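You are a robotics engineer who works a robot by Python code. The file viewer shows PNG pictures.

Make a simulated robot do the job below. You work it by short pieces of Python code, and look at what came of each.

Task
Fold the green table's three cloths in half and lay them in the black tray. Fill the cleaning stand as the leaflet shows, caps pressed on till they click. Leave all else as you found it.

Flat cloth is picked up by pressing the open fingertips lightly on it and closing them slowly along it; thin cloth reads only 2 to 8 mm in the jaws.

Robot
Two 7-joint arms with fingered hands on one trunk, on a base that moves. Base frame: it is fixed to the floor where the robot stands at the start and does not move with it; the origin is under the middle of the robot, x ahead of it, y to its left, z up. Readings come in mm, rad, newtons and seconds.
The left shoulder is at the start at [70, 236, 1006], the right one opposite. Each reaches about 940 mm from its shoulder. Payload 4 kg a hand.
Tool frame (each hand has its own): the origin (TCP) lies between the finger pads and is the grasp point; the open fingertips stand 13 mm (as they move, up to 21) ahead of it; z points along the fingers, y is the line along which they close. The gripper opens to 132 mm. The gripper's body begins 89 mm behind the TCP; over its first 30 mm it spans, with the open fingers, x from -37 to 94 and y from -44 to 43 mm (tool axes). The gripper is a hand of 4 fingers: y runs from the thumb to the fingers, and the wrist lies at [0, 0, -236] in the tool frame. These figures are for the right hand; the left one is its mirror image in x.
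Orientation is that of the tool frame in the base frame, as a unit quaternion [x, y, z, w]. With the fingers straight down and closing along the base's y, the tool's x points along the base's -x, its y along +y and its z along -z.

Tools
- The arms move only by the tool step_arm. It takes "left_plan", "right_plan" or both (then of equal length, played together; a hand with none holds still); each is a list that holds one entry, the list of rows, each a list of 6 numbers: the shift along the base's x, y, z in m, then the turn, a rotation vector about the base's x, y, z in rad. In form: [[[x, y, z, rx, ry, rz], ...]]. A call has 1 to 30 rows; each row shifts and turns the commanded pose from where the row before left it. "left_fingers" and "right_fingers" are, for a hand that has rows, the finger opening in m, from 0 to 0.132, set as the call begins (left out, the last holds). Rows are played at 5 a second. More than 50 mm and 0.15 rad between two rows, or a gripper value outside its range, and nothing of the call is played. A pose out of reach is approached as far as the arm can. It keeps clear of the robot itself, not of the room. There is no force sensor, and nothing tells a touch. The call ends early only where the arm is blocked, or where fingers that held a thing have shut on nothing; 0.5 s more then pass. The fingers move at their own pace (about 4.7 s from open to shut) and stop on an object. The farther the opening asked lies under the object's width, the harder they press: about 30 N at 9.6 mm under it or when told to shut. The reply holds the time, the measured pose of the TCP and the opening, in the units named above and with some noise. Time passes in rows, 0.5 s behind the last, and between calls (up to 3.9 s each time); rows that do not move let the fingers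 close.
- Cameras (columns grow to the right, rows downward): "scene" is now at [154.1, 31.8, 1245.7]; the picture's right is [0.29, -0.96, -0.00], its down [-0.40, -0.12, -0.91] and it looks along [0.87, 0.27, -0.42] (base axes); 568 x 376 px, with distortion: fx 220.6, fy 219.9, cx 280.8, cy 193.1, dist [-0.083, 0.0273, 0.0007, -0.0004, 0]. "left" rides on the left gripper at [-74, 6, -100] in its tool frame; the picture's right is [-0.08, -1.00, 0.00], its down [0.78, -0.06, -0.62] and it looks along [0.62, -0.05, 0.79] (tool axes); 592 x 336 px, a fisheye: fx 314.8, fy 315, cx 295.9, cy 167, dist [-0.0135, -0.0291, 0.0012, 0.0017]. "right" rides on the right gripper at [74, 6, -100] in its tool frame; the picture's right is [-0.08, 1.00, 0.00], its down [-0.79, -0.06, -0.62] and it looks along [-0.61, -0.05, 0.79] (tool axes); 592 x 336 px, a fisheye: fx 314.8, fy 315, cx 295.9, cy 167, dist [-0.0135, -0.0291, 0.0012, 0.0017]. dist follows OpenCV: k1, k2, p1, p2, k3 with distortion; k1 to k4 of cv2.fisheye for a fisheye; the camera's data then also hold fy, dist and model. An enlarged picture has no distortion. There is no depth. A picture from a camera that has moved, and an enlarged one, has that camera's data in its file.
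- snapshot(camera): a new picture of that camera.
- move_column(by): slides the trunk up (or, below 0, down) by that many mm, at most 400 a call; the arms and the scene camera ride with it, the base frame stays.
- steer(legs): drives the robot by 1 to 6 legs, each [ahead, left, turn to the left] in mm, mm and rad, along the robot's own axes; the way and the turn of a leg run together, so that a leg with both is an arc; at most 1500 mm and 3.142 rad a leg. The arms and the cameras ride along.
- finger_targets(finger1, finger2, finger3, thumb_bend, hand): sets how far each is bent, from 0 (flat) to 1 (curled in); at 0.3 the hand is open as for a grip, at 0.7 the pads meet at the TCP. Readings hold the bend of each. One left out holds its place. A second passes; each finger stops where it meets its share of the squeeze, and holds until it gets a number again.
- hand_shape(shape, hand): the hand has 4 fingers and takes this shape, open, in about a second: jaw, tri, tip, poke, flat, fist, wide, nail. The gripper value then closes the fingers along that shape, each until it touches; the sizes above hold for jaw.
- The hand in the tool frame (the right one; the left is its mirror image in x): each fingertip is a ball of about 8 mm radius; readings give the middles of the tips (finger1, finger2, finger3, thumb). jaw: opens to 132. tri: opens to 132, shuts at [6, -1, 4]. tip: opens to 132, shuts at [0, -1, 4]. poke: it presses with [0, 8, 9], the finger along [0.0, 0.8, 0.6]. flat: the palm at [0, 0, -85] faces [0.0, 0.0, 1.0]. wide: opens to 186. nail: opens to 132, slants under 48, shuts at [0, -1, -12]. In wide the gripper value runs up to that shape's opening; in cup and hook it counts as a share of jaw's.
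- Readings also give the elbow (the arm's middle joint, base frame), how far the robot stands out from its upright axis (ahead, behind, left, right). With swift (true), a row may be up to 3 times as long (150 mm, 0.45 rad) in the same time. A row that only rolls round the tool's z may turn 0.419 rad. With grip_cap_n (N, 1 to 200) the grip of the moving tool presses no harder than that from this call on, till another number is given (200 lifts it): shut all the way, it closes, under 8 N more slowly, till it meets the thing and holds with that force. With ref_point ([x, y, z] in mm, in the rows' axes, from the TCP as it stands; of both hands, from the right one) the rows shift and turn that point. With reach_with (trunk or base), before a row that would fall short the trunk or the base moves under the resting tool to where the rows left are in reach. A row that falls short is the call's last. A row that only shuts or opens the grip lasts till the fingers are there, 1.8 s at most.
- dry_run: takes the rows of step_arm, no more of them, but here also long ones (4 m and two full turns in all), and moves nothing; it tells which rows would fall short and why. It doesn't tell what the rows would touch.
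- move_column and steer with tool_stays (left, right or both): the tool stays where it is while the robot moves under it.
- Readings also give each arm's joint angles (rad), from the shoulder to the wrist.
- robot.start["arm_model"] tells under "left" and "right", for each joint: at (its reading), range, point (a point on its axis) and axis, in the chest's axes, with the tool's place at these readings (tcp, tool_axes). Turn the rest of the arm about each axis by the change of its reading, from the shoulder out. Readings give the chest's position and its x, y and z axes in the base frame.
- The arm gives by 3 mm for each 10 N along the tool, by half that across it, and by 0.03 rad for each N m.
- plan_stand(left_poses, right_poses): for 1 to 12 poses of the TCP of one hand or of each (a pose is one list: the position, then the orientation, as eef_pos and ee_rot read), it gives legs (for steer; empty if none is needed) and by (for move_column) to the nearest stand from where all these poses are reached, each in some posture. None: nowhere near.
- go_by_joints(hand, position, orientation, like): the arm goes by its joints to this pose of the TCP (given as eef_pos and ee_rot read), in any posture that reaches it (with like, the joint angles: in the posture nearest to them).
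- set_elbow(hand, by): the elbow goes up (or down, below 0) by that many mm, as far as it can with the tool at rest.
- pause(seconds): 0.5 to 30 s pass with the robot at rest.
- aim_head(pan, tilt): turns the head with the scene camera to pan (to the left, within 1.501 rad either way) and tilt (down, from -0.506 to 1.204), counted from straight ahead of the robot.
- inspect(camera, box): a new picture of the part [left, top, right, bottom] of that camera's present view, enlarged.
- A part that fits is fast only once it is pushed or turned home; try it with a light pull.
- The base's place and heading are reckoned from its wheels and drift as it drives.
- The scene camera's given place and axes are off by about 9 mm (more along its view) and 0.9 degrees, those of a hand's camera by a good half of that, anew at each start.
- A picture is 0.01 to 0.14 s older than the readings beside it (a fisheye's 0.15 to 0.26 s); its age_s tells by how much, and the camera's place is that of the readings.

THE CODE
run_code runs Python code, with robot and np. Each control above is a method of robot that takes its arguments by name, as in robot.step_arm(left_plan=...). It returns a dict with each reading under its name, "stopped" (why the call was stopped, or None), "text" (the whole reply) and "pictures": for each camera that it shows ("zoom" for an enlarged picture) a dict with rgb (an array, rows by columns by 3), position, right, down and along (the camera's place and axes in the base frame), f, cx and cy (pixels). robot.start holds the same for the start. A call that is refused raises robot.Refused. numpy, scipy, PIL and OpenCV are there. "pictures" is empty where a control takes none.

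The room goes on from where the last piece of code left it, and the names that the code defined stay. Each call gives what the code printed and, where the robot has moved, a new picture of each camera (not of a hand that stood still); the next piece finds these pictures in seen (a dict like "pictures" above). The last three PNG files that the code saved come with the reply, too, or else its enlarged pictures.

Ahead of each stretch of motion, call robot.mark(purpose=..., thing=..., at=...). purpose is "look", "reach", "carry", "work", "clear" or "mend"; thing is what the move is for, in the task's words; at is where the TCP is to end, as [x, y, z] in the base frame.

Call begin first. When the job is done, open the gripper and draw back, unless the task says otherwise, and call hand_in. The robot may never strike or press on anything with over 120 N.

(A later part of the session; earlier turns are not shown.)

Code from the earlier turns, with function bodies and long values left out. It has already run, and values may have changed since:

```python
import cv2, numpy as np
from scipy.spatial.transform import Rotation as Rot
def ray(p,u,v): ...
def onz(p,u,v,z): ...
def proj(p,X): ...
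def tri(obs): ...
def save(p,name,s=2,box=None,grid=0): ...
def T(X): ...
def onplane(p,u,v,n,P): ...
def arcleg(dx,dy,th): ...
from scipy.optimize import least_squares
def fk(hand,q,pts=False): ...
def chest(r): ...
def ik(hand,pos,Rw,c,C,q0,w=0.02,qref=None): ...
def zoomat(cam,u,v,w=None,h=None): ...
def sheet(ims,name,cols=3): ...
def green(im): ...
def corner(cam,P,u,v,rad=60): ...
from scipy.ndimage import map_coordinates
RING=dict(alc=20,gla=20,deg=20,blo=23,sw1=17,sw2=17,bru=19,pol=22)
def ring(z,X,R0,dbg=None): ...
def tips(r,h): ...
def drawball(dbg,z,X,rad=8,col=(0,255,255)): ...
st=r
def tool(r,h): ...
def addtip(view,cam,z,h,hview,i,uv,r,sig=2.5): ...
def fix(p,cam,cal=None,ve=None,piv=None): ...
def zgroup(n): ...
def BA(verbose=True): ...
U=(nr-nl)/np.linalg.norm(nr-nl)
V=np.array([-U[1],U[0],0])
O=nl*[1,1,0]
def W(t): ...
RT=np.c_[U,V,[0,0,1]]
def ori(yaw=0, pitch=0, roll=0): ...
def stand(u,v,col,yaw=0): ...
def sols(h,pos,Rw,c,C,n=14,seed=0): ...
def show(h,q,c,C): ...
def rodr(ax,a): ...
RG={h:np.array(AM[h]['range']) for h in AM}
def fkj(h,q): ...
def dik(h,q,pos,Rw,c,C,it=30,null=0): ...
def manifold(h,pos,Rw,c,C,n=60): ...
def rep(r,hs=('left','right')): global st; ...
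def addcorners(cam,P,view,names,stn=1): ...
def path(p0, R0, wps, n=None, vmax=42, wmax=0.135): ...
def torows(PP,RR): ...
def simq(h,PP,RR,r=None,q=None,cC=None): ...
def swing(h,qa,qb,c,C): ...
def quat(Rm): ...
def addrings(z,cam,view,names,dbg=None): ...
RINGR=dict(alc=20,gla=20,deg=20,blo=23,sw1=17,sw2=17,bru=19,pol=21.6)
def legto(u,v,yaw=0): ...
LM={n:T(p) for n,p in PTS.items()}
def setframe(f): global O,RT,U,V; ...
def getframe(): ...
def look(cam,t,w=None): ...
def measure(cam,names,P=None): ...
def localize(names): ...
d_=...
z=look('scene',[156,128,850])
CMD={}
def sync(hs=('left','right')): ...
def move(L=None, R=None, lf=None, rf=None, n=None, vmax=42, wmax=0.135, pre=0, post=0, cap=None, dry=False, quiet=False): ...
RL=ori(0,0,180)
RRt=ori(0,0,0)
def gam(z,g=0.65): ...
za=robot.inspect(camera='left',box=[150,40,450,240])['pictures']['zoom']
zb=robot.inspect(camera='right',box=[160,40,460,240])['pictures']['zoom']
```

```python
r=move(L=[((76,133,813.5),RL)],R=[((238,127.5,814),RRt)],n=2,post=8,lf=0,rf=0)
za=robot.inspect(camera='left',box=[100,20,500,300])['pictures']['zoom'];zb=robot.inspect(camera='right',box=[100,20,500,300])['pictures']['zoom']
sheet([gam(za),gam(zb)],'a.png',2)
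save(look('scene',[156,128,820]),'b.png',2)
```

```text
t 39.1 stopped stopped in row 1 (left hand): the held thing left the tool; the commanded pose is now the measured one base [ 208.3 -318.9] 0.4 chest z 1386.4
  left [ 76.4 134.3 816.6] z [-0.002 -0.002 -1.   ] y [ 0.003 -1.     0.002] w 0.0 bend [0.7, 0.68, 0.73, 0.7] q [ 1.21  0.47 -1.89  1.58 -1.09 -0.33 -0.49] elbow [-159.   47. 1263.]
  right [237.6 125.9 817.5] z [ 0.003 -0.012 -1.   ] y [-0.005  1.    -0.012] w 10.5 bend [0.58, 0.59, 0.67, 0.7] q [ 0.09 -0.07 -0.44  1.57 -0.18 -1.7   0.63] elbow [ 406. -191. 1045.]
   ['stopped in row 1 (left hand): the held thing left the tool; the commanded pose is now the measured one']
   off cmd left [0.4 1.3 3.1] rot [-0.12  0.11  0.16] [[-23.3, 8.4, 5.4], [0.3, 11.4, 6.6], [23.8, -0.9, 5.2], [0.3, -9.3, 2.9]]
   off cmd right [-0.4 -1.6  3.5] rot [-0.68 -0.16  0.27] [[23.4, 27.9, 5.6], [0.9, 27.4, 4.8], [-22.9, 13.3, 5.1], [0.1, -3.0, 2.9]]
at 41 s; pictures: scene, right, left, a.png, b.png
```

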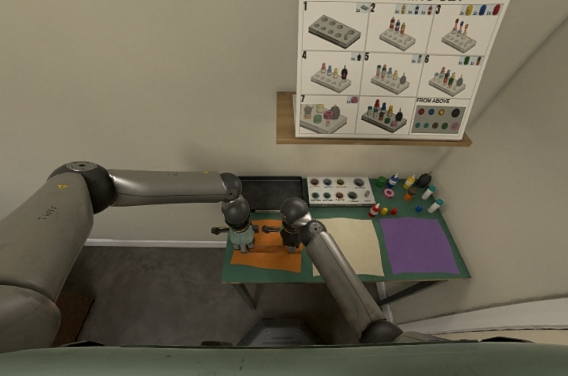

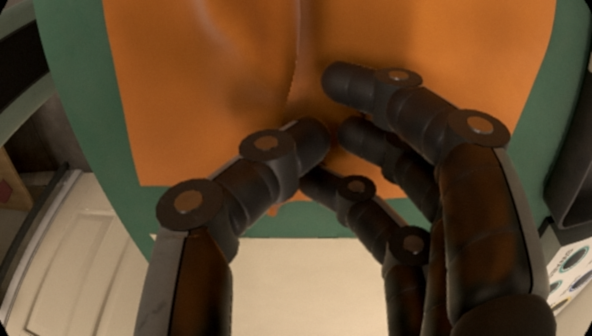

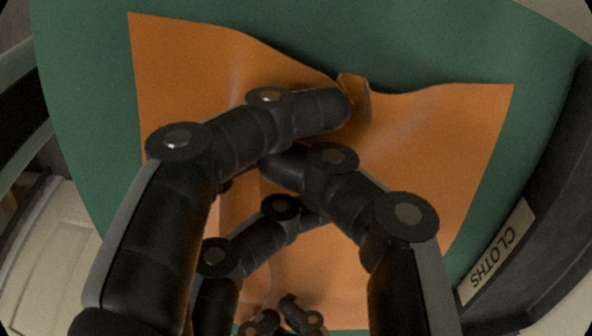

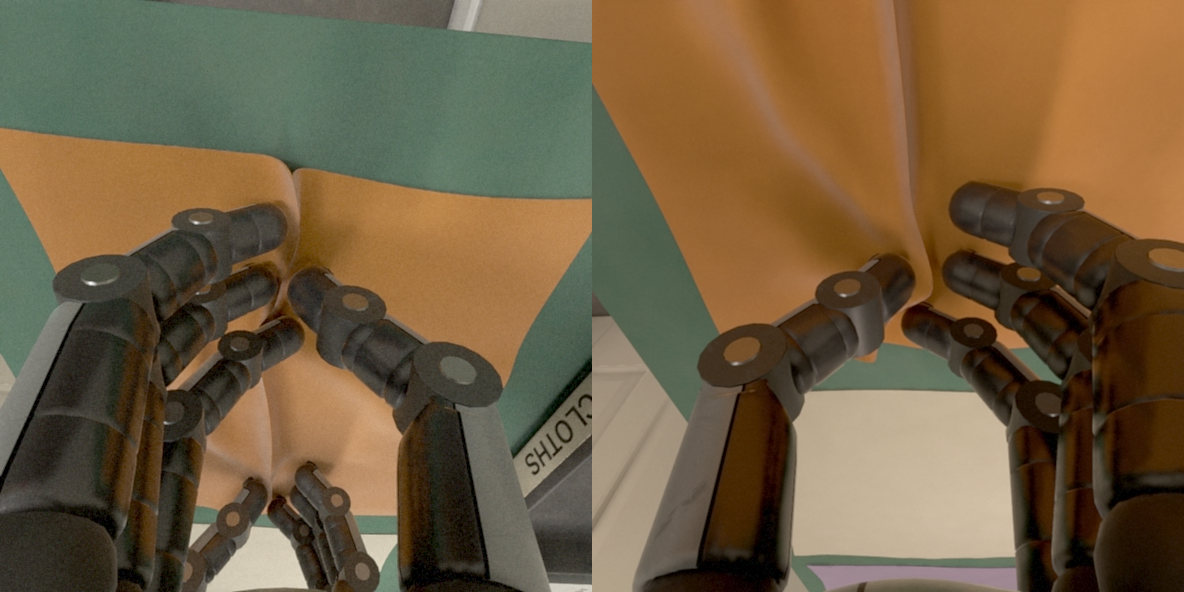

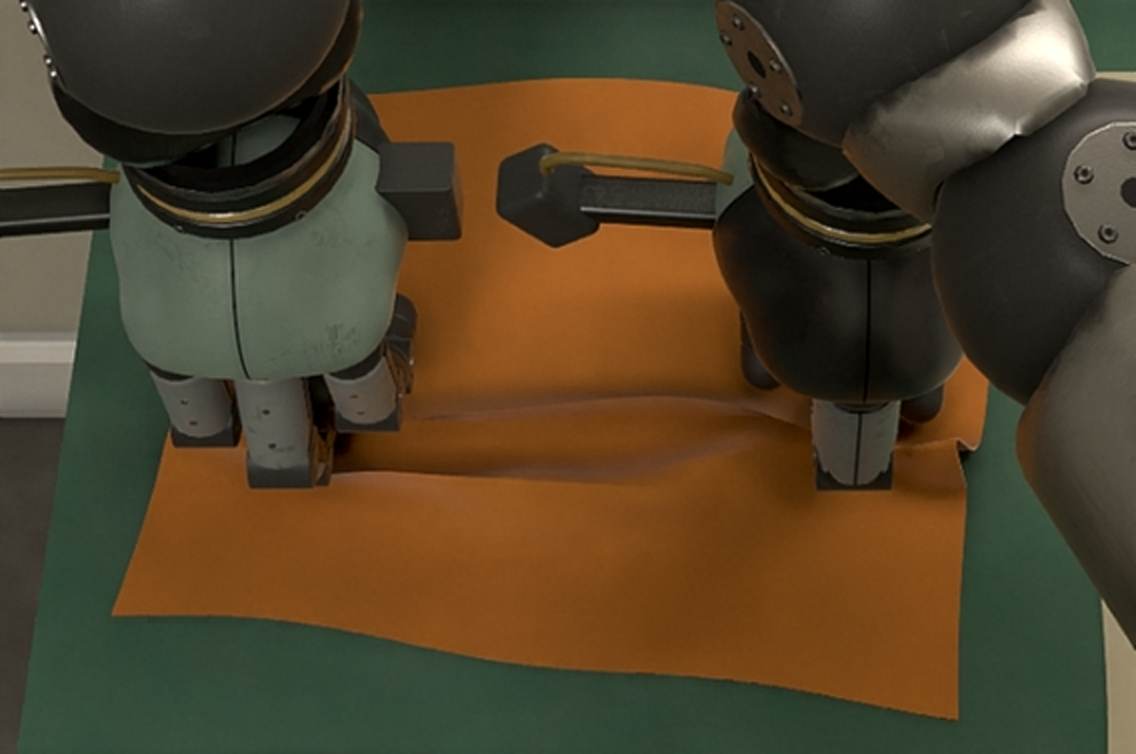

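```python
r=robot.pause(seconds=0.5);rep(r);sync()
print(r['left_fingertips'],r['right_fingertips'])
za=robot.inspect(camera='left',box=[170,30,430,260])['pictures']['zoom'];zb=robot.inspect(camera='right',box=[170,30,430,260])['pictures']['zoom']
sheet([gam(za),gam(zb)],'a.png',2)
save(look('scene',[156,128,820]),'b.png',2)
```

```text
t 41.1 stopped None base [ 208.3 -319. ] 0.4 chest z 1386.6
  left [ 77.3 137.  817.5] z [ 0.002  0.004 -1.   ] y [ 0.003 -1.    -0.004] w 0.0 bend [0.79, 0.65, 0.8, 0.91] q [ 1.21  0.47 -1.88  1.58 -1.08 -0.33 -0.49] elbow [-159.   47. 1263.]
  right [237.4 126.  818.5] z [ 0.003 -0.008 -1.   ] y [-0.005  1.    -0.008] w 0.0 bend [0.72, 0.67, 0.73, 0.7] q [ 0.09 -0.07 -0.44  1.58 -0.18 -1.7   0.63] elbow [ 406. -192. 1045.]
[[-23.2, -11.4, -1.4], [0.9, 15.8, 6.0], [23.4, -15.3, -2.5], [0.5, 6.2, -2.3]] [[22.6, 1.8, 5.6], [0.2, 11.7, 7.1], [-22.5, -0.5, 5.0], [0.1, -3.6, 3.5]]
at 41 s; pictures: scene, a.png, b.png
```

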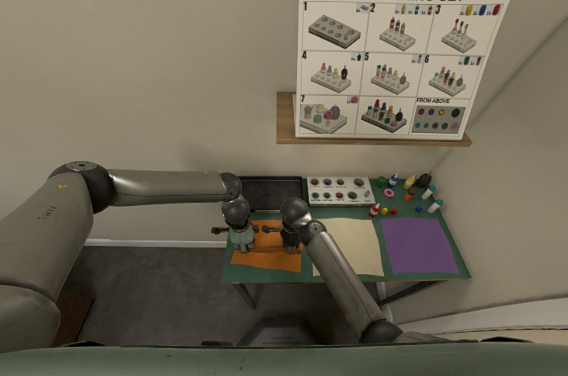

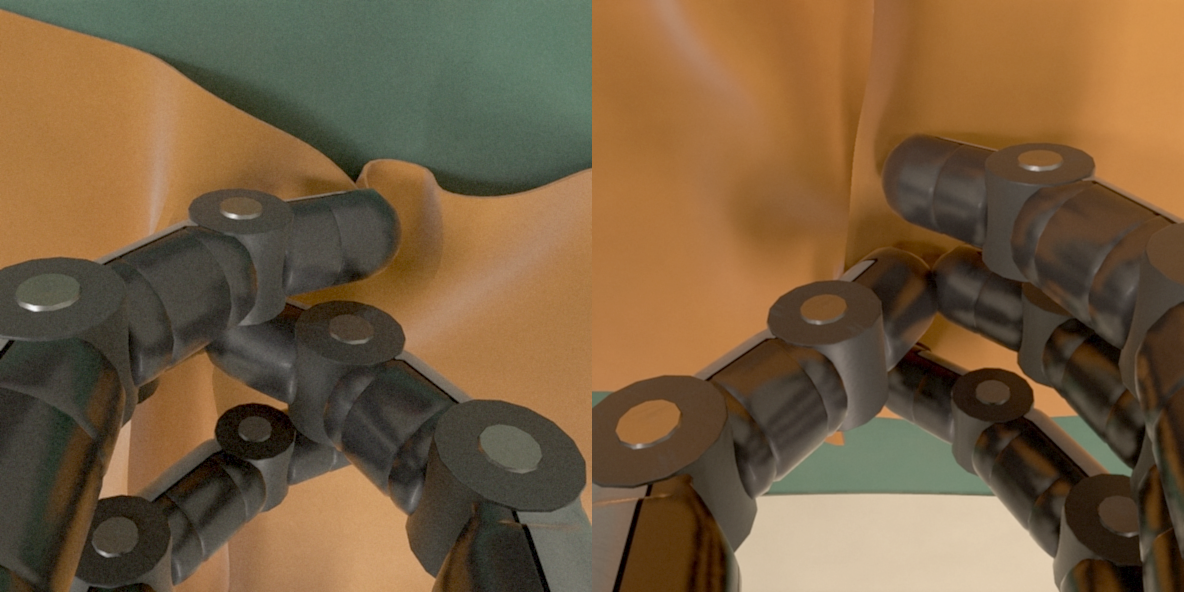

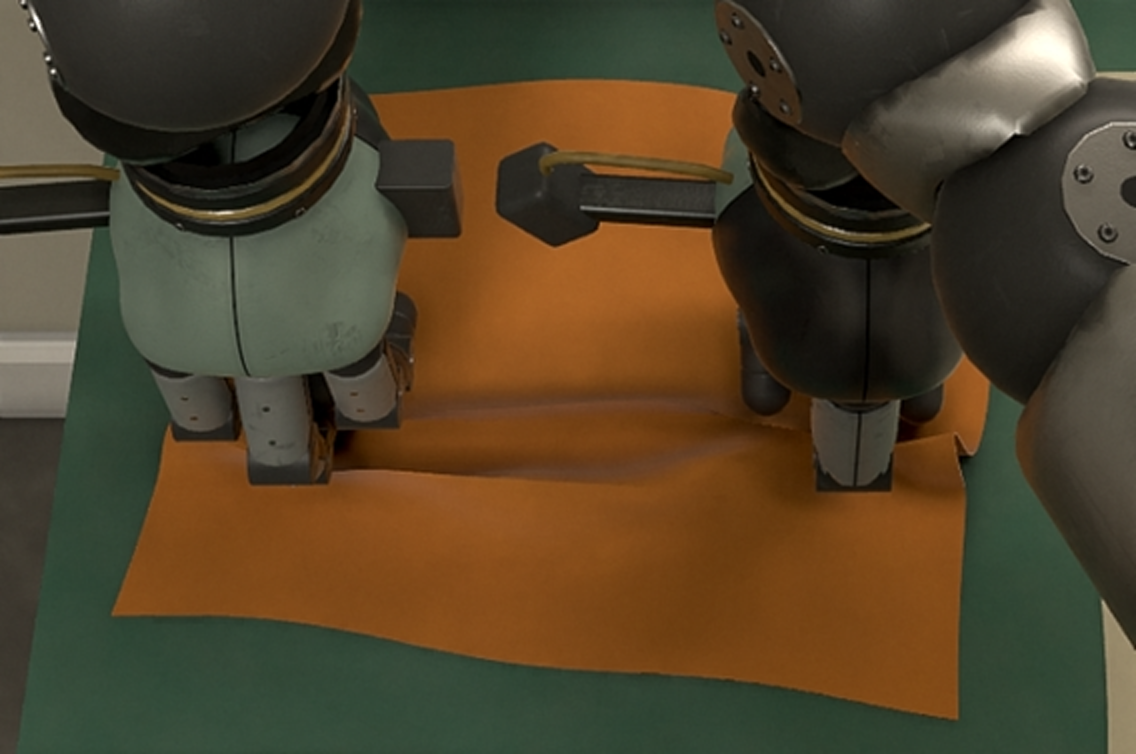

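```python
za=robot.inspect(camera='left',box=[230,256,350,336])['pictures']['zoom'];zb=robot.inspect(camera='right',box=[270,90,380,200])['pictures']['zoom']
zc=robot.inspect(camera='left',box=[215,110,325,220])['pictures']['zoom']
sheet([gam(za,.55),gam(zb,.55),gam(zc,.55)],'a.png',3)
```

```text
at 41 s; pictures: a.png
```

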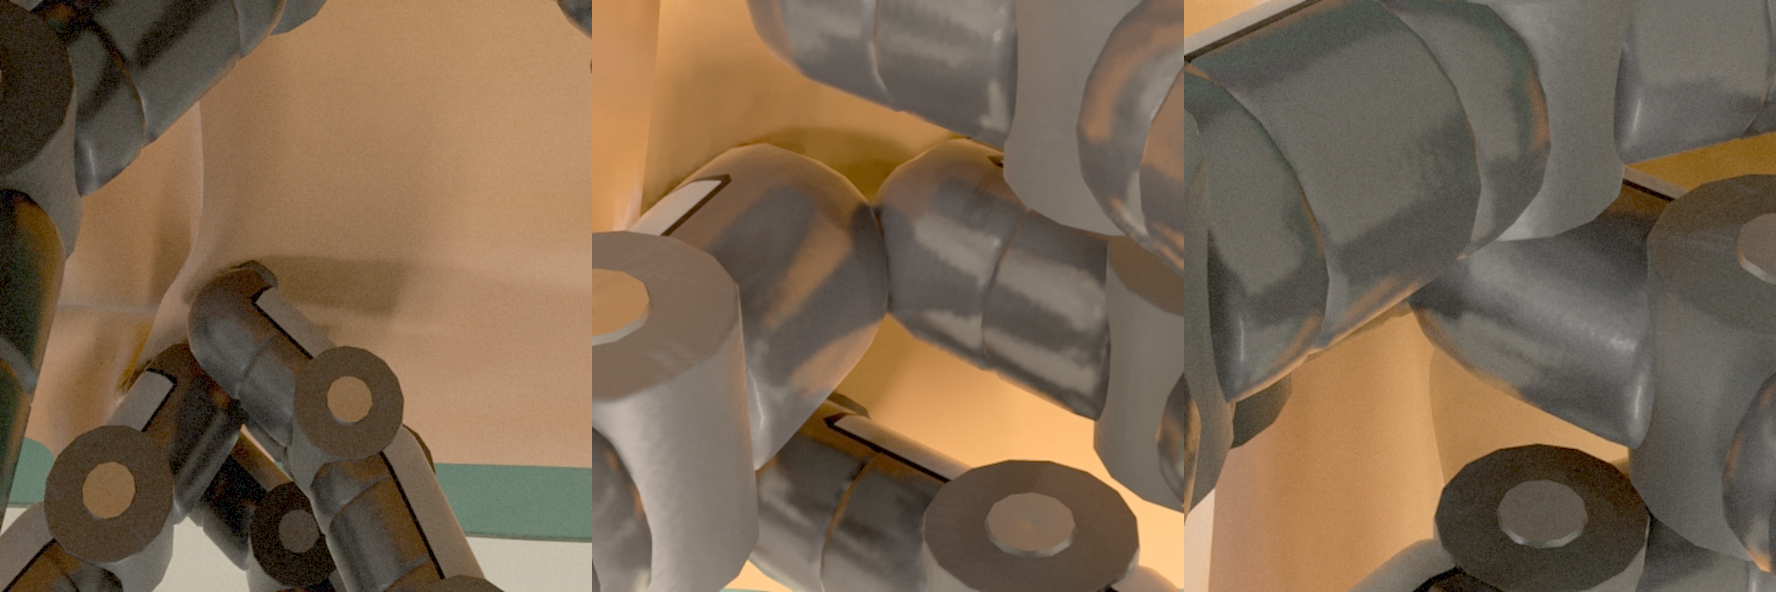

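```python
robot.mark(purpose='mend',thing='orange cloth',at=W([238,127,822]).tolist())
r=move(L=[((76,135,821),RL)],R=[((238,127,822),RRt)],n=3,post=11,lf=84,rf=84)
zs=look('scene',[156,128,810]);save(zs,'b.png',2,grid=50)
```

```text
t 44.0 stopped None base [ 208.3 -319. ] 0.4 chest z 1386.5
  left [ 74.6 133.2 818. ] z [-0.     0.002 -1.   ] y [ 0.003 -1.    -0.002] w 84.8 bend [0.44, 0.44, 0.44, 0.44] q [ 1.21  0.48 -1.89  1.59 -1.09 -0.34 -0.49] elbow [-162.   47. 1264.]
  right [238.4 126.7 821.2] z [ 0.004 -0.004 -1.   ] y [-0.005  1.    -0.004] w 81.5 bend [0.45, 0.45, 0.45, 0.46] q [ 0.09 -0.06 -0.45  1.59 -0.18 -1.7   0.63] elbow [ 408. -191. 1045.]
   off cmd left [-1.4 -1.8 -3. ] rot [0.11 0.01 0.16] [[-23.0, 50.4, 4.6], [0.2, 51.0, 4.8], [22.8, 51.1, 4.7], [-0.3, -52.3, 3.1]]
   off cmd right [ 0.4 -0.3 -0.8] rot [-0.21 -0.24  0.27] [[23.5, 49.9, 4.5], [0.3, 49.5, 5.3], [-23.1, 50.6, 4.8], [-0.2, -51.1, 4.3]]
at 44 s; pictures: scene, right, left, b.png
```

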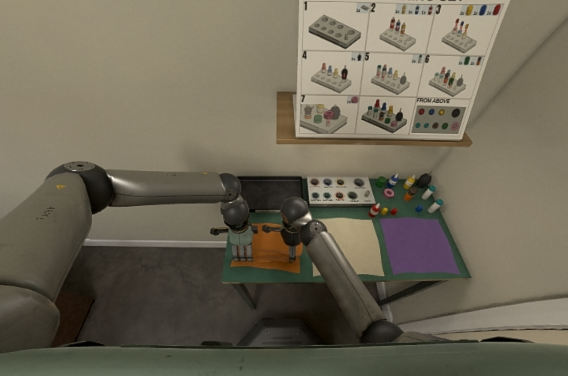

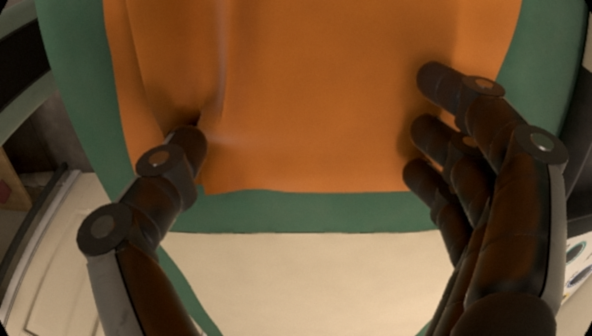

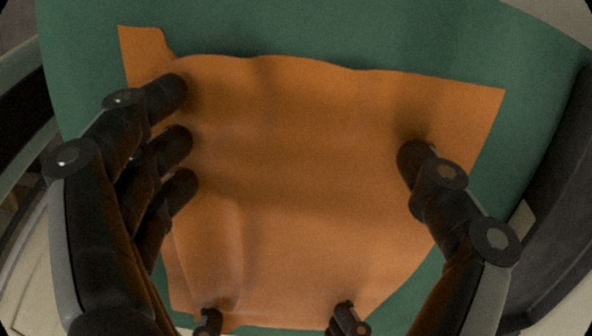

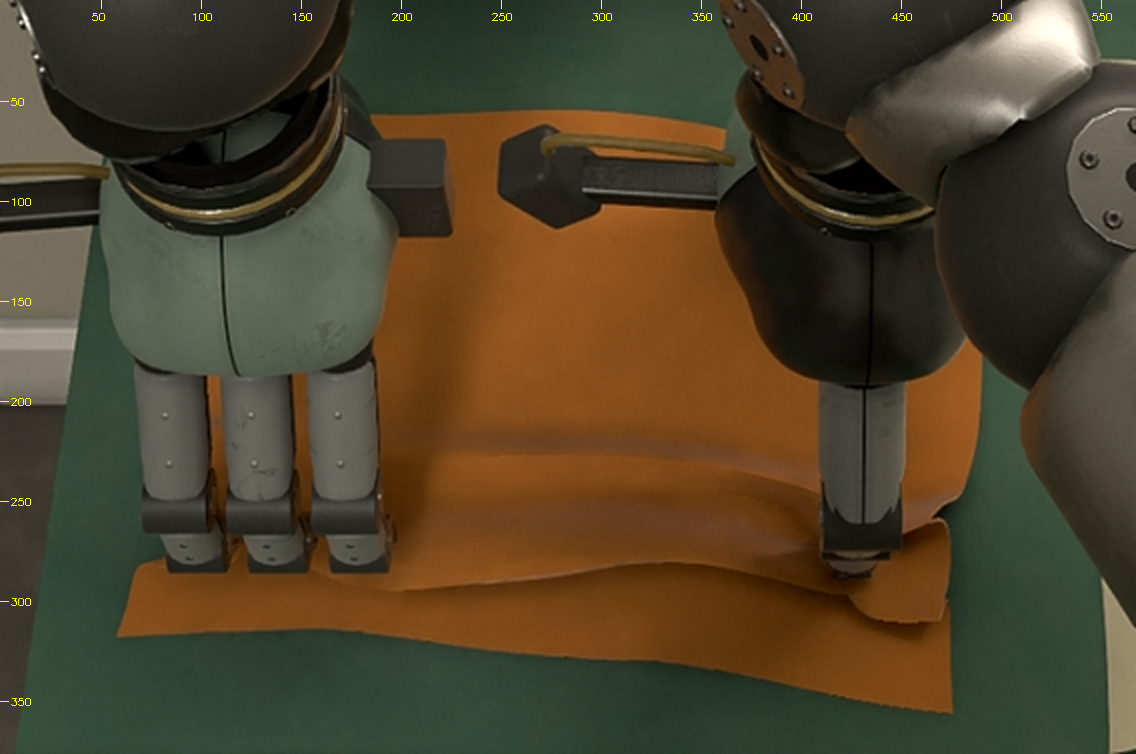

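```python
Lf=fix(seen['left'],'left');Rf=fix(seen['right'],'right')
print('scene',[T(onz(zs,*p,803.6)).round() for p in [(58,317),(475,356),(190,58),(250,55),(360,63),(170,315),(330,331),(490,190)]])
print('pleat crest',[T(onz(zs,*p,809)).round() for p in [(70,282),(200,295),(330,281),(440,308),(470,310)]])
print('left',[(T(onz(Lf,*p,803.6))-[1,3.7,0]).round() for p in [(505,89),(118,25),(470,165),(425,255)]])
print('right',[T(onz(Rf,*p,803.6)).round() for p in [(521,5),(505,60),(400,192),(250,190),(105,5),(130,160)]])
za=robot.inspect(camera='right',box=[380,20,592,230])['pictures']['zoom'];zb=robot.inspect(camera='right',box=[80,0,330,230])['pictures']['zoom'];zc=robot.inspect(camera='left',box=[90,0,400,300])['pictures']['zoom']
sheet([gam(za),gam(zb),gam(zc)],'a.png',3)
```

```text
scene [array([ 24.,  55., 804.]), array([265.,  32., 804.]), array([ 89., 223., 804.]), array([128., 225., 804.]), array([200., 219., 804.]), array([ 89.,  56., 804.]), array([182.,  46., 804.]), array([280., 131., 804.])]
pleat crest [array([ 30.,  73., 809.]), array([106.,  65., 809.]), array([182.,  73., 809.]), array([246.,  57., 809.]), array([263.,  56., 809.])]
left [array([ 38., 223., 804.]), array([ 24.,  55., 804.]), array([ 82., 220., 804.]), array([157., 222., 804.])]
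right [array([182., 223., 804.]), array([209., 218., 804.]), array([285., 173., 804.]), array([278.,  95., 804.]), array([174.,  48., 804.]), array([253.,  33., 804.])]
at 44 s; pictures: a.png
```

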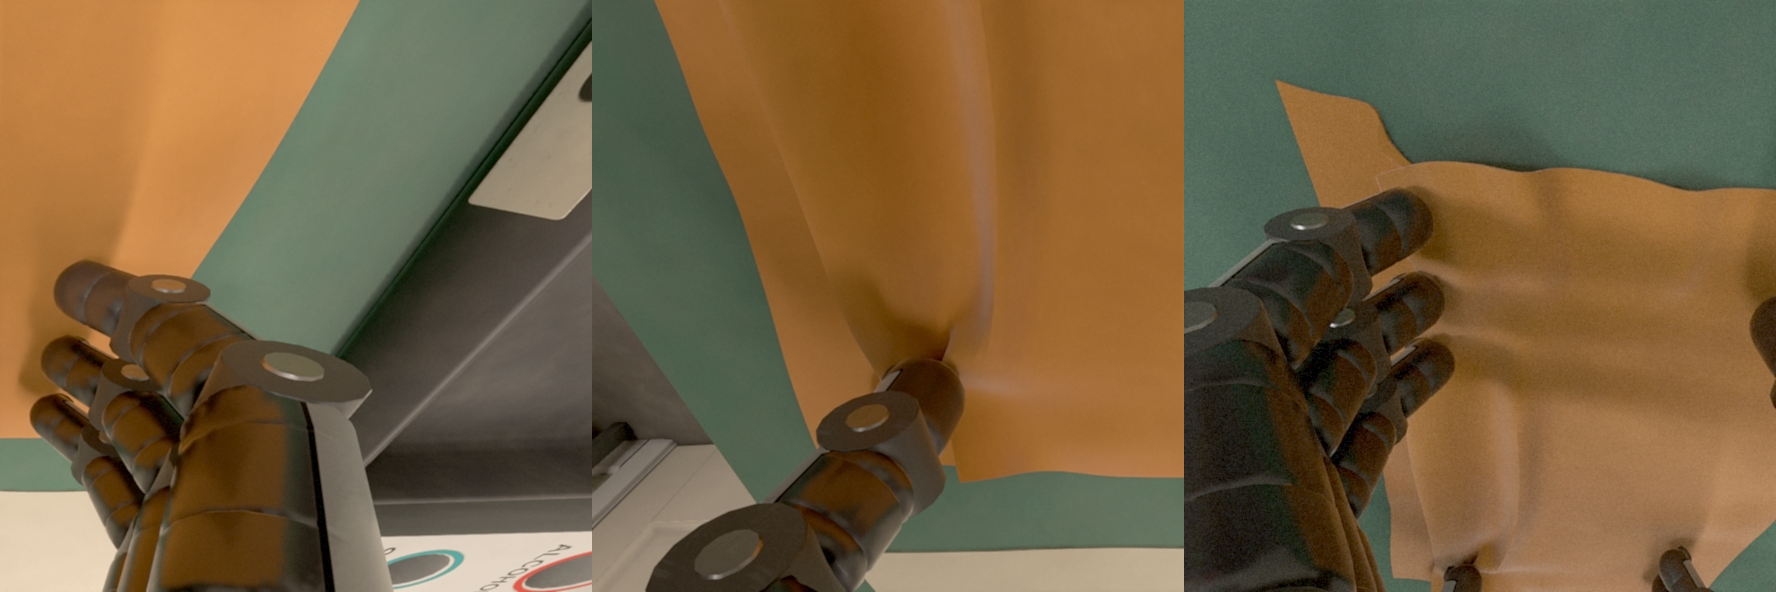

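```python
sync()
robot.mark(purpose='mend',thing='orange cloth',at=W([238,104,816]).tolist())
RL2=ori(0,-2,180);RR2=ori(0,-2,0)
r=move(L=[((75,132,834),RL),((76,116,834),RL2),((76,115,816),RL2)],R=[((238,125,836),RRt),((238,105,836),RR2),((238,104,816.5),RR2)],n=9,lf=58,rf=58)
```

```text
t 46.2 stopped None base [ 208.3 -319. ] 0.4 chest z 1386.7
  left [ 76.1 115.  817.4] z [ 0.002 -0.036 -0.999] y [-0.005 -0.999  0.036] w 57.1 bend [0.52, 0.53, 0.53, 0.53] q [ 1.2   0.48 -1.88  1.61 -1.11 -0.32 -0.48] elbow [-163.   45. 1260.]
  right [237.3 104.4 817.6] z [-0.006 -0.028 -1.   ] y [ 0.005  1.    -0.029] w 57.5 bend [0.53, 0.53, 0.53, 0.53] q [ 0.04 -0.06 -0.45  1.63 -0.17 -1.71  0.63] elbow [ 408. -209. 1043.]
   off cmd left [0.1 0.  1.4] rot [-0.06 -0.15 -0.31] [[-22.7, 36.8, 5.0], [0.0, 37.7, 5.2], [23.5, 37.5, 4.9], [-0.1, -38.3, 2.7]]
   off cmd right [-0.7  0.4  1.1] rot [ 0.37  0.34 -0.32] [[22.9, 36.8, 4.3], [-0.2, 35.8, 4.6], [-22.6, 35.8, 4.9], [0.5, -38.2, 2.8]]
at 46 s; pictures: scene, right, left
```

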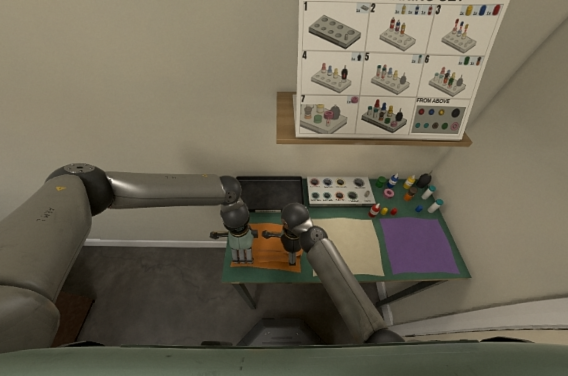

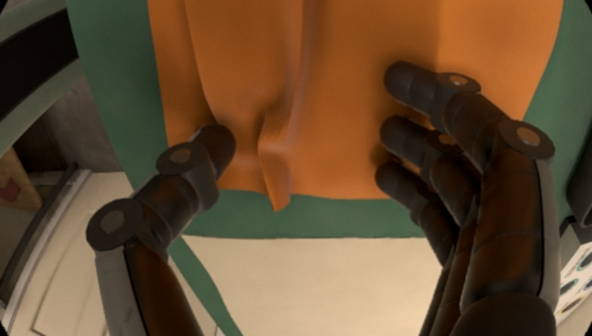

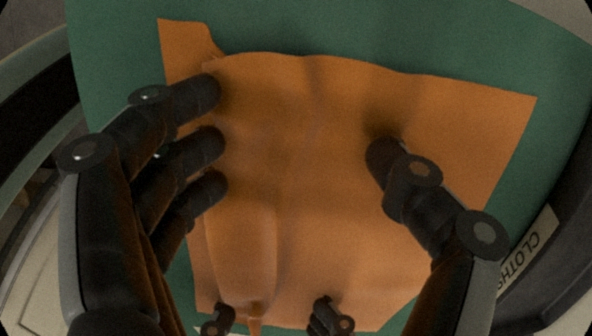

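```python
robot.mark(purpose='work',thing='orange cloth',at=W([238,104,815]).tolist())
r=move(L=[((76,115,815),ori(0,-1.5,180))],R=[((238,104,815.3),ori(0,-1,0))],n=1,post=7,lf=14,rf=14)
def hz(box=[170,30,430,260],g=0.65,name='a.png'):
    za=robot.inspect(camera='left',box=box)['pictures']['zoom'];zb=robot.inspect(camera='right',box=box)['pictures']['zoom'];sheet([gam(za,g),gam(zb,g)],name,2)
hz()
```

```text
t 48.3 stopped None base [ 208.3 -319. ] 0.4 chest z 1386.5
  left [ 76.6 114.7 815.7] z [ 0.002 -0.028 -1.   ] y [-0.005 -1.     0.028] w 7.6 bend [0.71, 0.69, 0.71, 0.68] q [ 1.19  0.48 -1.88  1.62 -1.1  -0.33 -0.47] elbow [-163.   44. 1259.]
  right [237.6 104.  816.5] z [-0.005 -0.016 -1.   ] y [ 0.005  1.    -0.016] w 7.3 bend [0.7, 0.69, 0.69, 0.69] q [ 0.04 -0.06 -0.46  1.64 -0.17 -1.7   0.64] elbow [ 410. -210. 1042.]
   off cmd left [ 0.6 -0.3  0.7] rot [-0.1  -0.12 -0.31] [[-23.8, 7.0, 3.7], [0.2, 9.4, 4.4], [23.3, 6.6, 3.5], [-0.2, -7.8, -0.3]]
   off cmd right [-0.4 -0.   1.2] rot [ 0.06  0.28 -0.31] [[22.8, 8.9, 3.8], [-0.6, 11.4, 5.8], [-22.9, 10.6, 3.7], [0.1, -7.8, 1.3]]
at 49 s; pictures: scene, right, left, a.png
```

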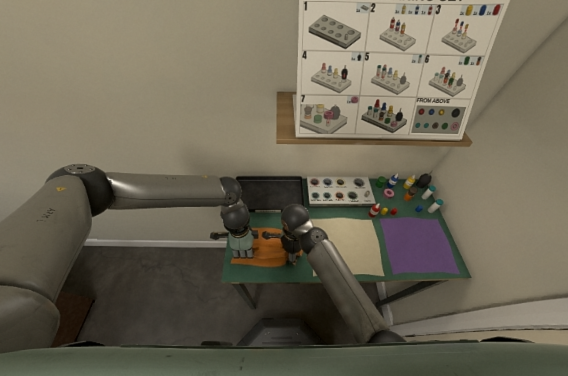

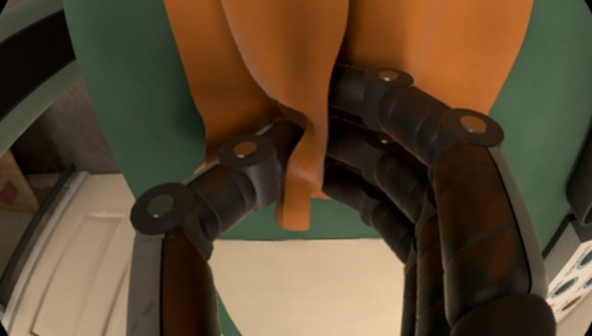

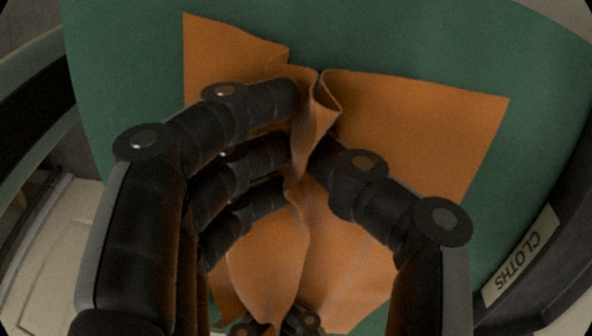

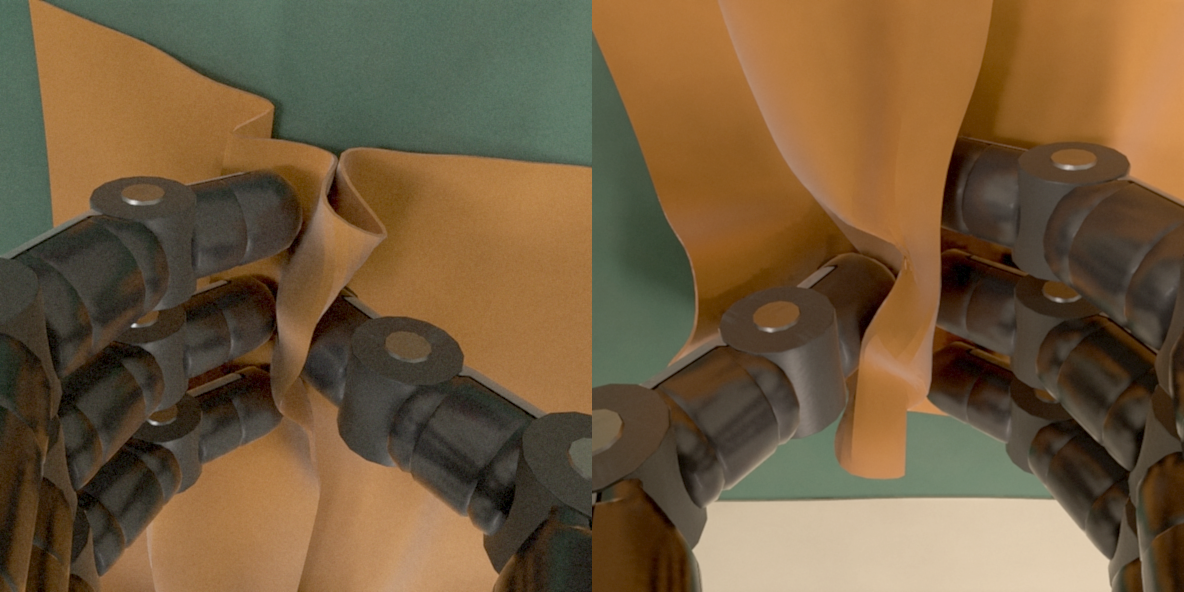

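```python
r=move(L=[((76,115,815),None)],R=[((238,104,815.3),None)],n=1,post=2,lf=0,rf=0,cap=6)
if r['stopped']: sync()
robot.mark(purpose='work',thing='orange cloth',at=W([233,125,935]).tolist())
r=move(L=[((75,115,840),RL),((71,130,935),ori(0,15,180))],R=[((237,107,840),RRt),((233,126,935),ori(0,15,0))],n=8)
hz([100,0,500,336]);save(look('scene',[156,128,870],w=110),'b.png',2,grid=50)
```

```text
t 49.9 stopped None base [ 208.3 -319. ] 0.4 chest z 1386.5
  left [ 76.5 114.7 815.9] z [ 0.002 -0.026 -1.   ] y [-0.005 -1.     0.026] w 2.5 bend [0.71, 0.7, 0.71, 0.68] q [ 1.19  0.49 -1.88  1.62 -1.1  -0.33 -0.47] elbow [-163.   44. 1260.]
  right [237.7 103.5 816.3] z [-0.003 -0.02  -1.   ] y [ 0.005  1.    -0.02 ] w 6.3 bend [0.7, 0.69, 0.7, 0.69] q [ 0.04 -0.06 -0.46  1.64 -0.17 -1.7   0.64] elbow [ 410. -210. 1042.]
   off cmd left [ 0.5 -0.3  0.9] rot [ 0.01 -0.11 -0.31] [[-22.8, 5.0, 4.2], [-0.4, 7.1, 4.9], [22.5, 4.2, 4.0], [-1.0, -9.9, 1.7]]
   off cmd right [-0.3 -0.5  1. ] rot [-0.16  0.15 -0.31] [[22.7, 7.6, 4.3], [0.3, 10.4, 4.6], [-22.5, 8.9, 4.2], [0.1, -7.8, 1.3]]
t 52.1 stopped None base [ 208.3 -319. ] 0.4 chest z 1386.1
  left [ 71.7 130.3 935.9] z [ 0.001  0.256 -0.967] y [-0.008 -0.967 -0.256] w 0.6 bend [0.72, 0.7, 0.72, 0.69] q [ 1.38  0.61 -1.84  2.06 -1.26 -0.57 -0.17] elbow [-200.   45. 1321.]
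  right [233.  125.7 935.2] z [-0.002  0.26  -0.966] y [0.005 0.966 0.26 ] w 4.0 bend [0.71, 0.69, 0.7, 0.71] q [ 0.09  0.09 -0.64  1.99 -0.16 -1.8   0.8 ] elbow [ 455. -194. 1042.]
   off cmd left [0.7 0.3 0.9] rot [-0.14  0.06 -0.48] [[-22.6, 3.1, 2.7], [0.2, 7.5, 5.7], [22.6, 3.1, 3.2], [-1.0, -9.9, 1.7]]
   off cmd right [-0.  -0.3  0.2] rot [ 0.08  0.16 -0.24] [[22.3, 7.3, 4.3], [0.3, 9.2, 4.8], [-23.1, 8.0, 4.2], [0.3, -7.3, 2.6]]
at 53 s; pictures: scene, right, left, a.png, b.png
```

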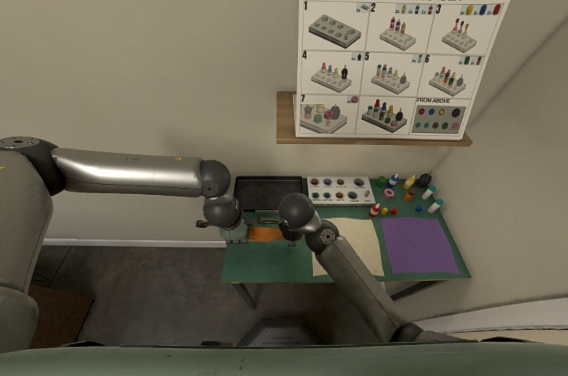

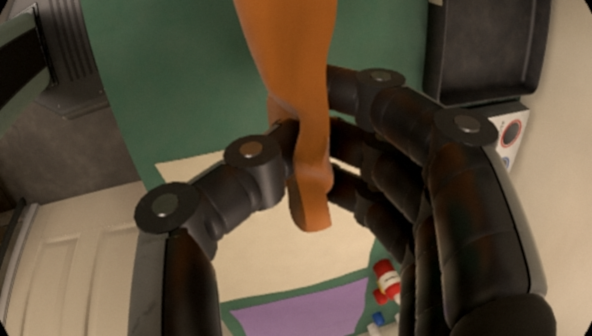

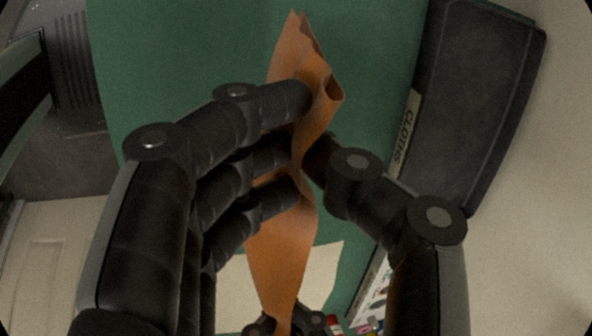

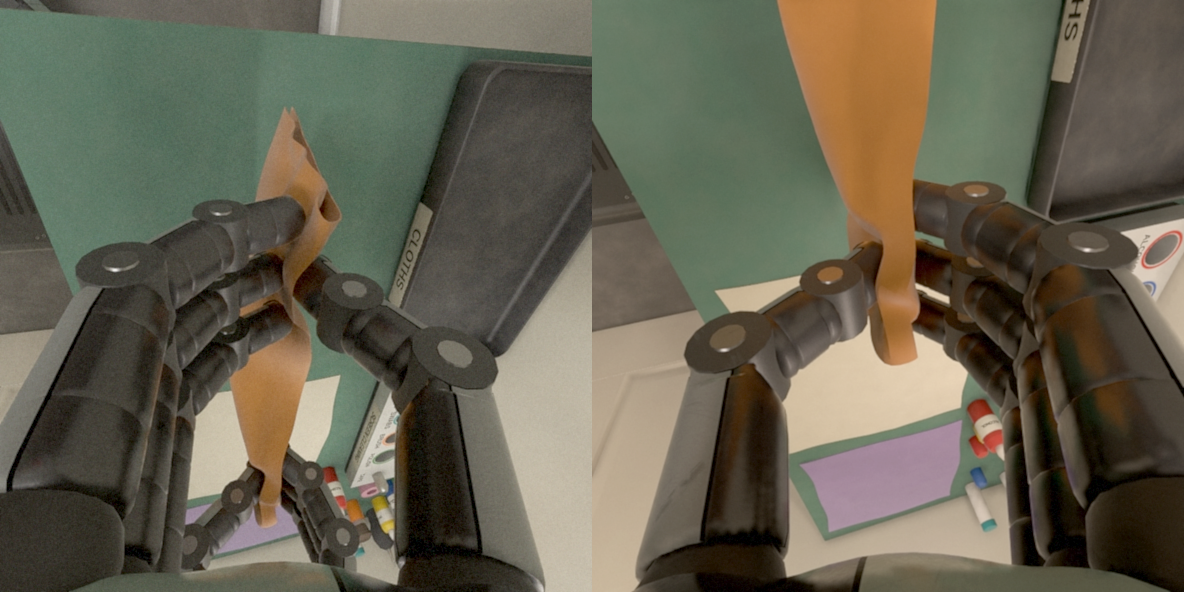

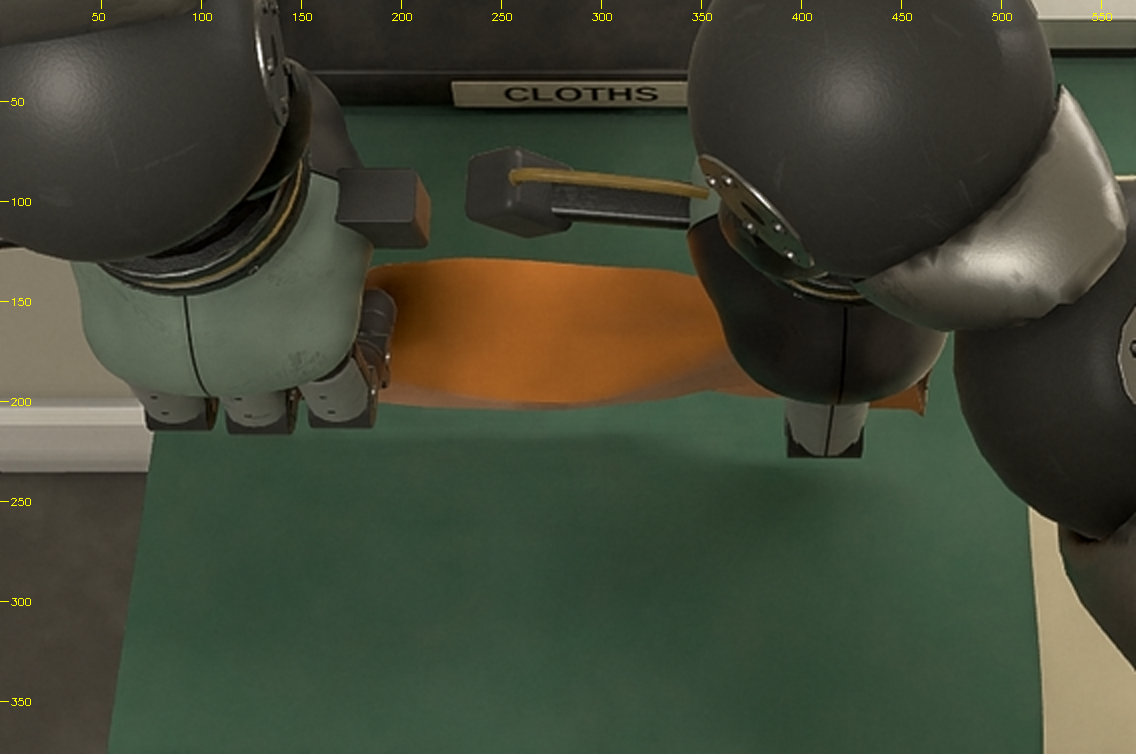

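```python
zs=look('scene',[156,128,870],w=110);Lf=fix(seen['left'],'left')
for p in [(250,203),(462,206),(350,196)]: print(T(onplane(zs,*p,V,W([0,128,0]))).round())
print('left corner',T(onplane(Lf,293,9,V,W([0,132,0]))).round(), T(onplane(Lf,293,9,U,W([30,0,0]))).round())
zt=look('scene',[150,360,815],w=95)
dbg=gam(zt,.5)
def drawT(dbg,z,pts,col=(0,255,255),closed=True):
    uv=proj(z,np.array([W(p) for p in pts]));cv2.polylines(dbg,[np.round(uv*16).astype(np.int32)],closed,col,1,cv2.LINE_AA,4)
dbg=np.ascontiguousarray(dbg)
drawT(dbg,zt,[(5,277,829),(295,277,829),(295,448,829),(5,448,829)])
save(dbg,'a.png',2,grid=50)
```

```text
[128. 128. 851.]
[273. 128. 845.]
[196. 128. 862.]
left corner [ 19. 132. 912.] [ 30. 149. 849.]
at 53 s; pictures: a.png
```

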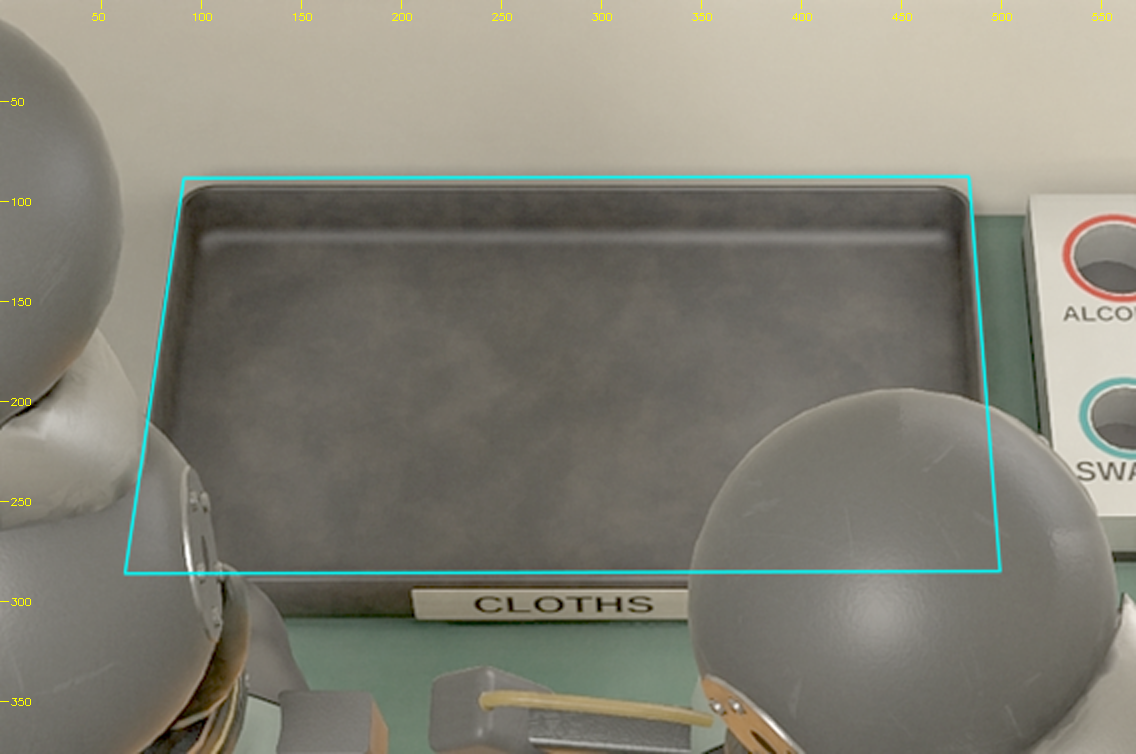

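```python
z1=look('scene',[190,240,1210],w=95);z2=look('scene',[690,240,1210],w=95)
a1=np.ascontiguousarray(gam(z1));a2=np.ascontiguousarray(gam(z2))
for a_,z in ((a1,z1),(a2,z2)): drawT(a_,z,[(185,240,1218),(695,240,1218),(695,450,1218),(185,450,1218)])
sheet([a1,a2],'a.png',2)
def check(h,w,show_=True):
    PP,RR=path(*CMD[h],[(W(t),Rm) for t,Rm in w]);c,C=chest(st);out=simq(h,PP,RR);worst=1e9;wall=0
    for (q,e),p in zip(out,PP):
        P=np.array([T(C@x+c) for x in fkj(h,q)[2]]);pts=np.r_[np.linspace(P[3],P[4],6),np.linspace(P[4],P[5],3),P[6:7]]
        d=np.linalg.norm(np.maximum(0,np.maximum([185,235,1192]-pts,pts-[695,460,1550])),axis=1).min();worst=min(worst,d);wall=max(wall,pts[:,0].max())
    q,e=out[-1];lo,hi=RG[h].T
    print(h,'shelf gap to link axes %.0f, max u %.0f, max err %.1f, min margin %.2f'%(worst,wall,max(e for q,e in out),min(np.minimum(q-lo,hi-q).min() for q,e in out)),'end',show(h,q,c,C))
def laypath(u,roll,dz=0,dv=0):
    a=[((u,290+dv,926+dz),ori(0,32,roll)),((u,400+dv,912+dz),ori(0,38,roll)),((u,422+dv,900+dz),ori(0,38,roll))]
    b=[((u,418+dv,886+dz),ori(0,38,roll)),((u,390+dv,856+dz),ori(0,36,roll)),((u,360+dv,835+dz),ori(0,34,roll)),((u,340+dv,828+dz),ori(0,32,roll))]
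    return a,b
aL,bL=laypath(71,180,dv=3);aR,bR=laypath(233,0)
check('left',aL+bL);check('right',aR+bR);move(L=aL+bL,R=aR+bR,dry=True)
```

```text
left shelf gap to link axes 139, max u 71, max err 0.1, min margin 0.22 end [ 1.21  0.4  -1.94  1.27 -0.56 -0.58 -0.85] marg 0.62 elbow [-137.   54. 1258.] j5 [  39.  207. 1099.]
right shelf gap to link axes 82, max u 480, max err 0.1, min margin 0.21 end [ 0.52  0.1  -0.85  1.17 -0.08 -1.06  0.92] marg 0.50 elbow [ 456.  -60. 1095.] j5 [ 287.  159. 1039.]
11 rows every row is in reach
left fingertips at the last pose, as now bent (base frame): [[545.0, 397.0, 825.0], [567.0, 391.0, 819.0], [591.0, 391.0, 824.0], [569.0, 404.0, 832.0]]
right fingertips at the last pose, as now bent (base frame): [[706.0, 381.0, 828.0], [729.0, 381.0, 829.0], [751.0, 375.0, 828.0], [727.0, 365.0, 822.0]]
at 53 s; pictures: scene, a.png
```

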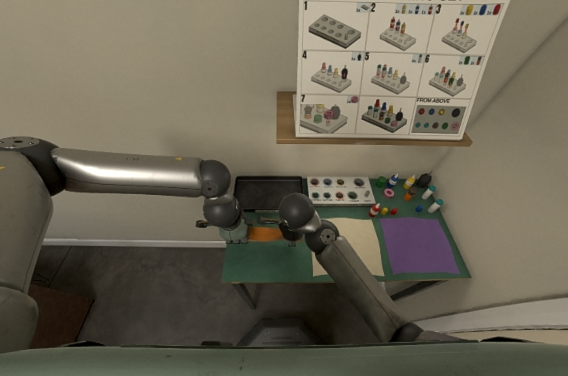

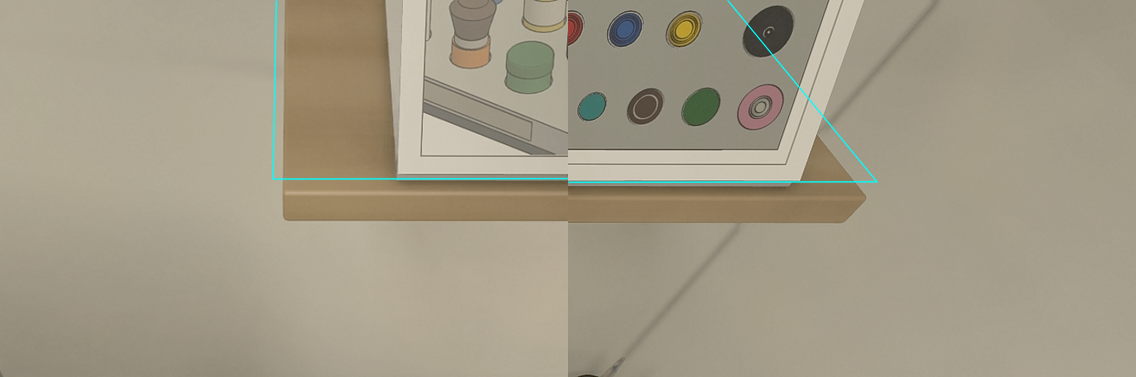

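```python
robot.mark(purpose='carry',thing='orange cloth',at=W([233,340,828]).tolist())
r=move(L=aL,R=aR,vmax=30,quiet=True)
Lp=r['pictures']['left']
if not r['stopped']: r=move(L=bL,R=bR,vmax=16)
hz([100,0,500,336]);save(look('scene',[150,360,820],w=95),'b.png',2,grid=50);save(gam(Lp),'c.png',1.5)
```

```text
t 56.2 stopped None base [ 208.3 -319. ] 0.4 chest z 1386.4
  left [ 72.4 425.5 900.4] z [ 0.001  0.614 -0.789] y [-0.005 -0.789 -0.614] w 0.6 bend [0.72, 0.7, 0.72, 0.69] q [ 1.32  0.37 -1.91  1.18 -0.58 -0.53 -0.89] elbow [-125.   70. 1292.]
  right [232.9 422.5 900.1] z [-0.002  0.617 -0.787] y [0.006 0.787 0.617] w 4.0 bend [0.71, 0.69, 0.7, 0.71] q [ 0.66  0.06 -0.8   1.09 -0.09 -1.03  0.88] elbow [ 443.  -18. 1126.]
   off cmd left [1.4 0.5 0.4] rot [-0.09  0.15 -0.25] 
   off cmd right [-0.1  0.5  0.1] rot [ 0.12  0.27 -0.2 ] 
Traceback (most recent call last):
  File "code39", line 4, in <module>
    Lp=r['pictures']['left']
       ~~~~~~~~~~~~~^^^^^^^^
KeyError: 'left'
at 56 s; pictures: scene, right, left
```

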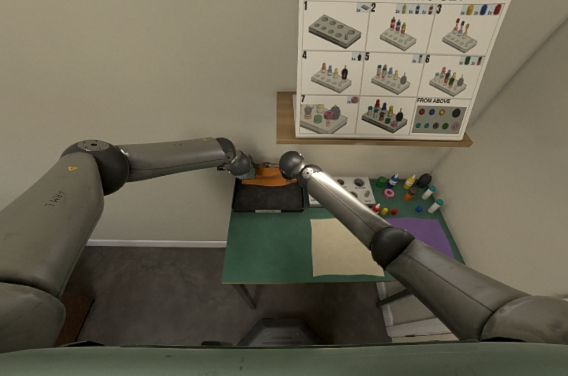

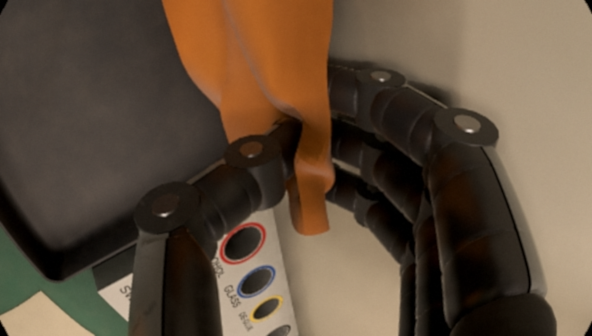

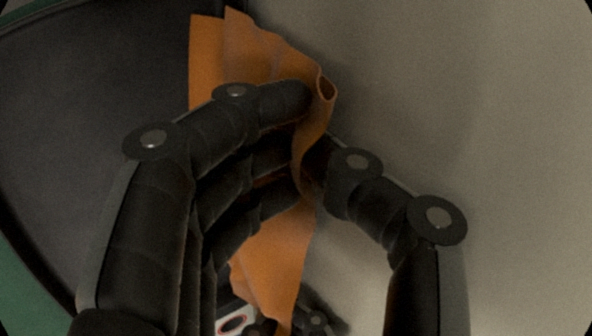

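```python
zl=fix(robot.inspect(camera='left',box=[150,0,370,150])['pictures']['zoom'],'left');save(gam(zl,.55),'a.png',1.5,grid=50)
zs=look('scene',[150,400,840],w=95);save(gam(zs),'b.png',2,grid=50)
Lf=fix(seen['left'],'left')
for p in [(191,14),(226,6)]: print([T(onplane(Lf,*p,U,W([u,0,0]))).round() for u in (24,28,32)])
```

```text
[array([ 24., 408., 844.]), array([ 28., 416., 822.]), array([ 32., 424., 800.])]
[array([ 24., 430., 835.]), array([ 28., 441., 812.]), array([ 32., 452., 788.])]
at 56 s; pictures: a.png, b.png
```

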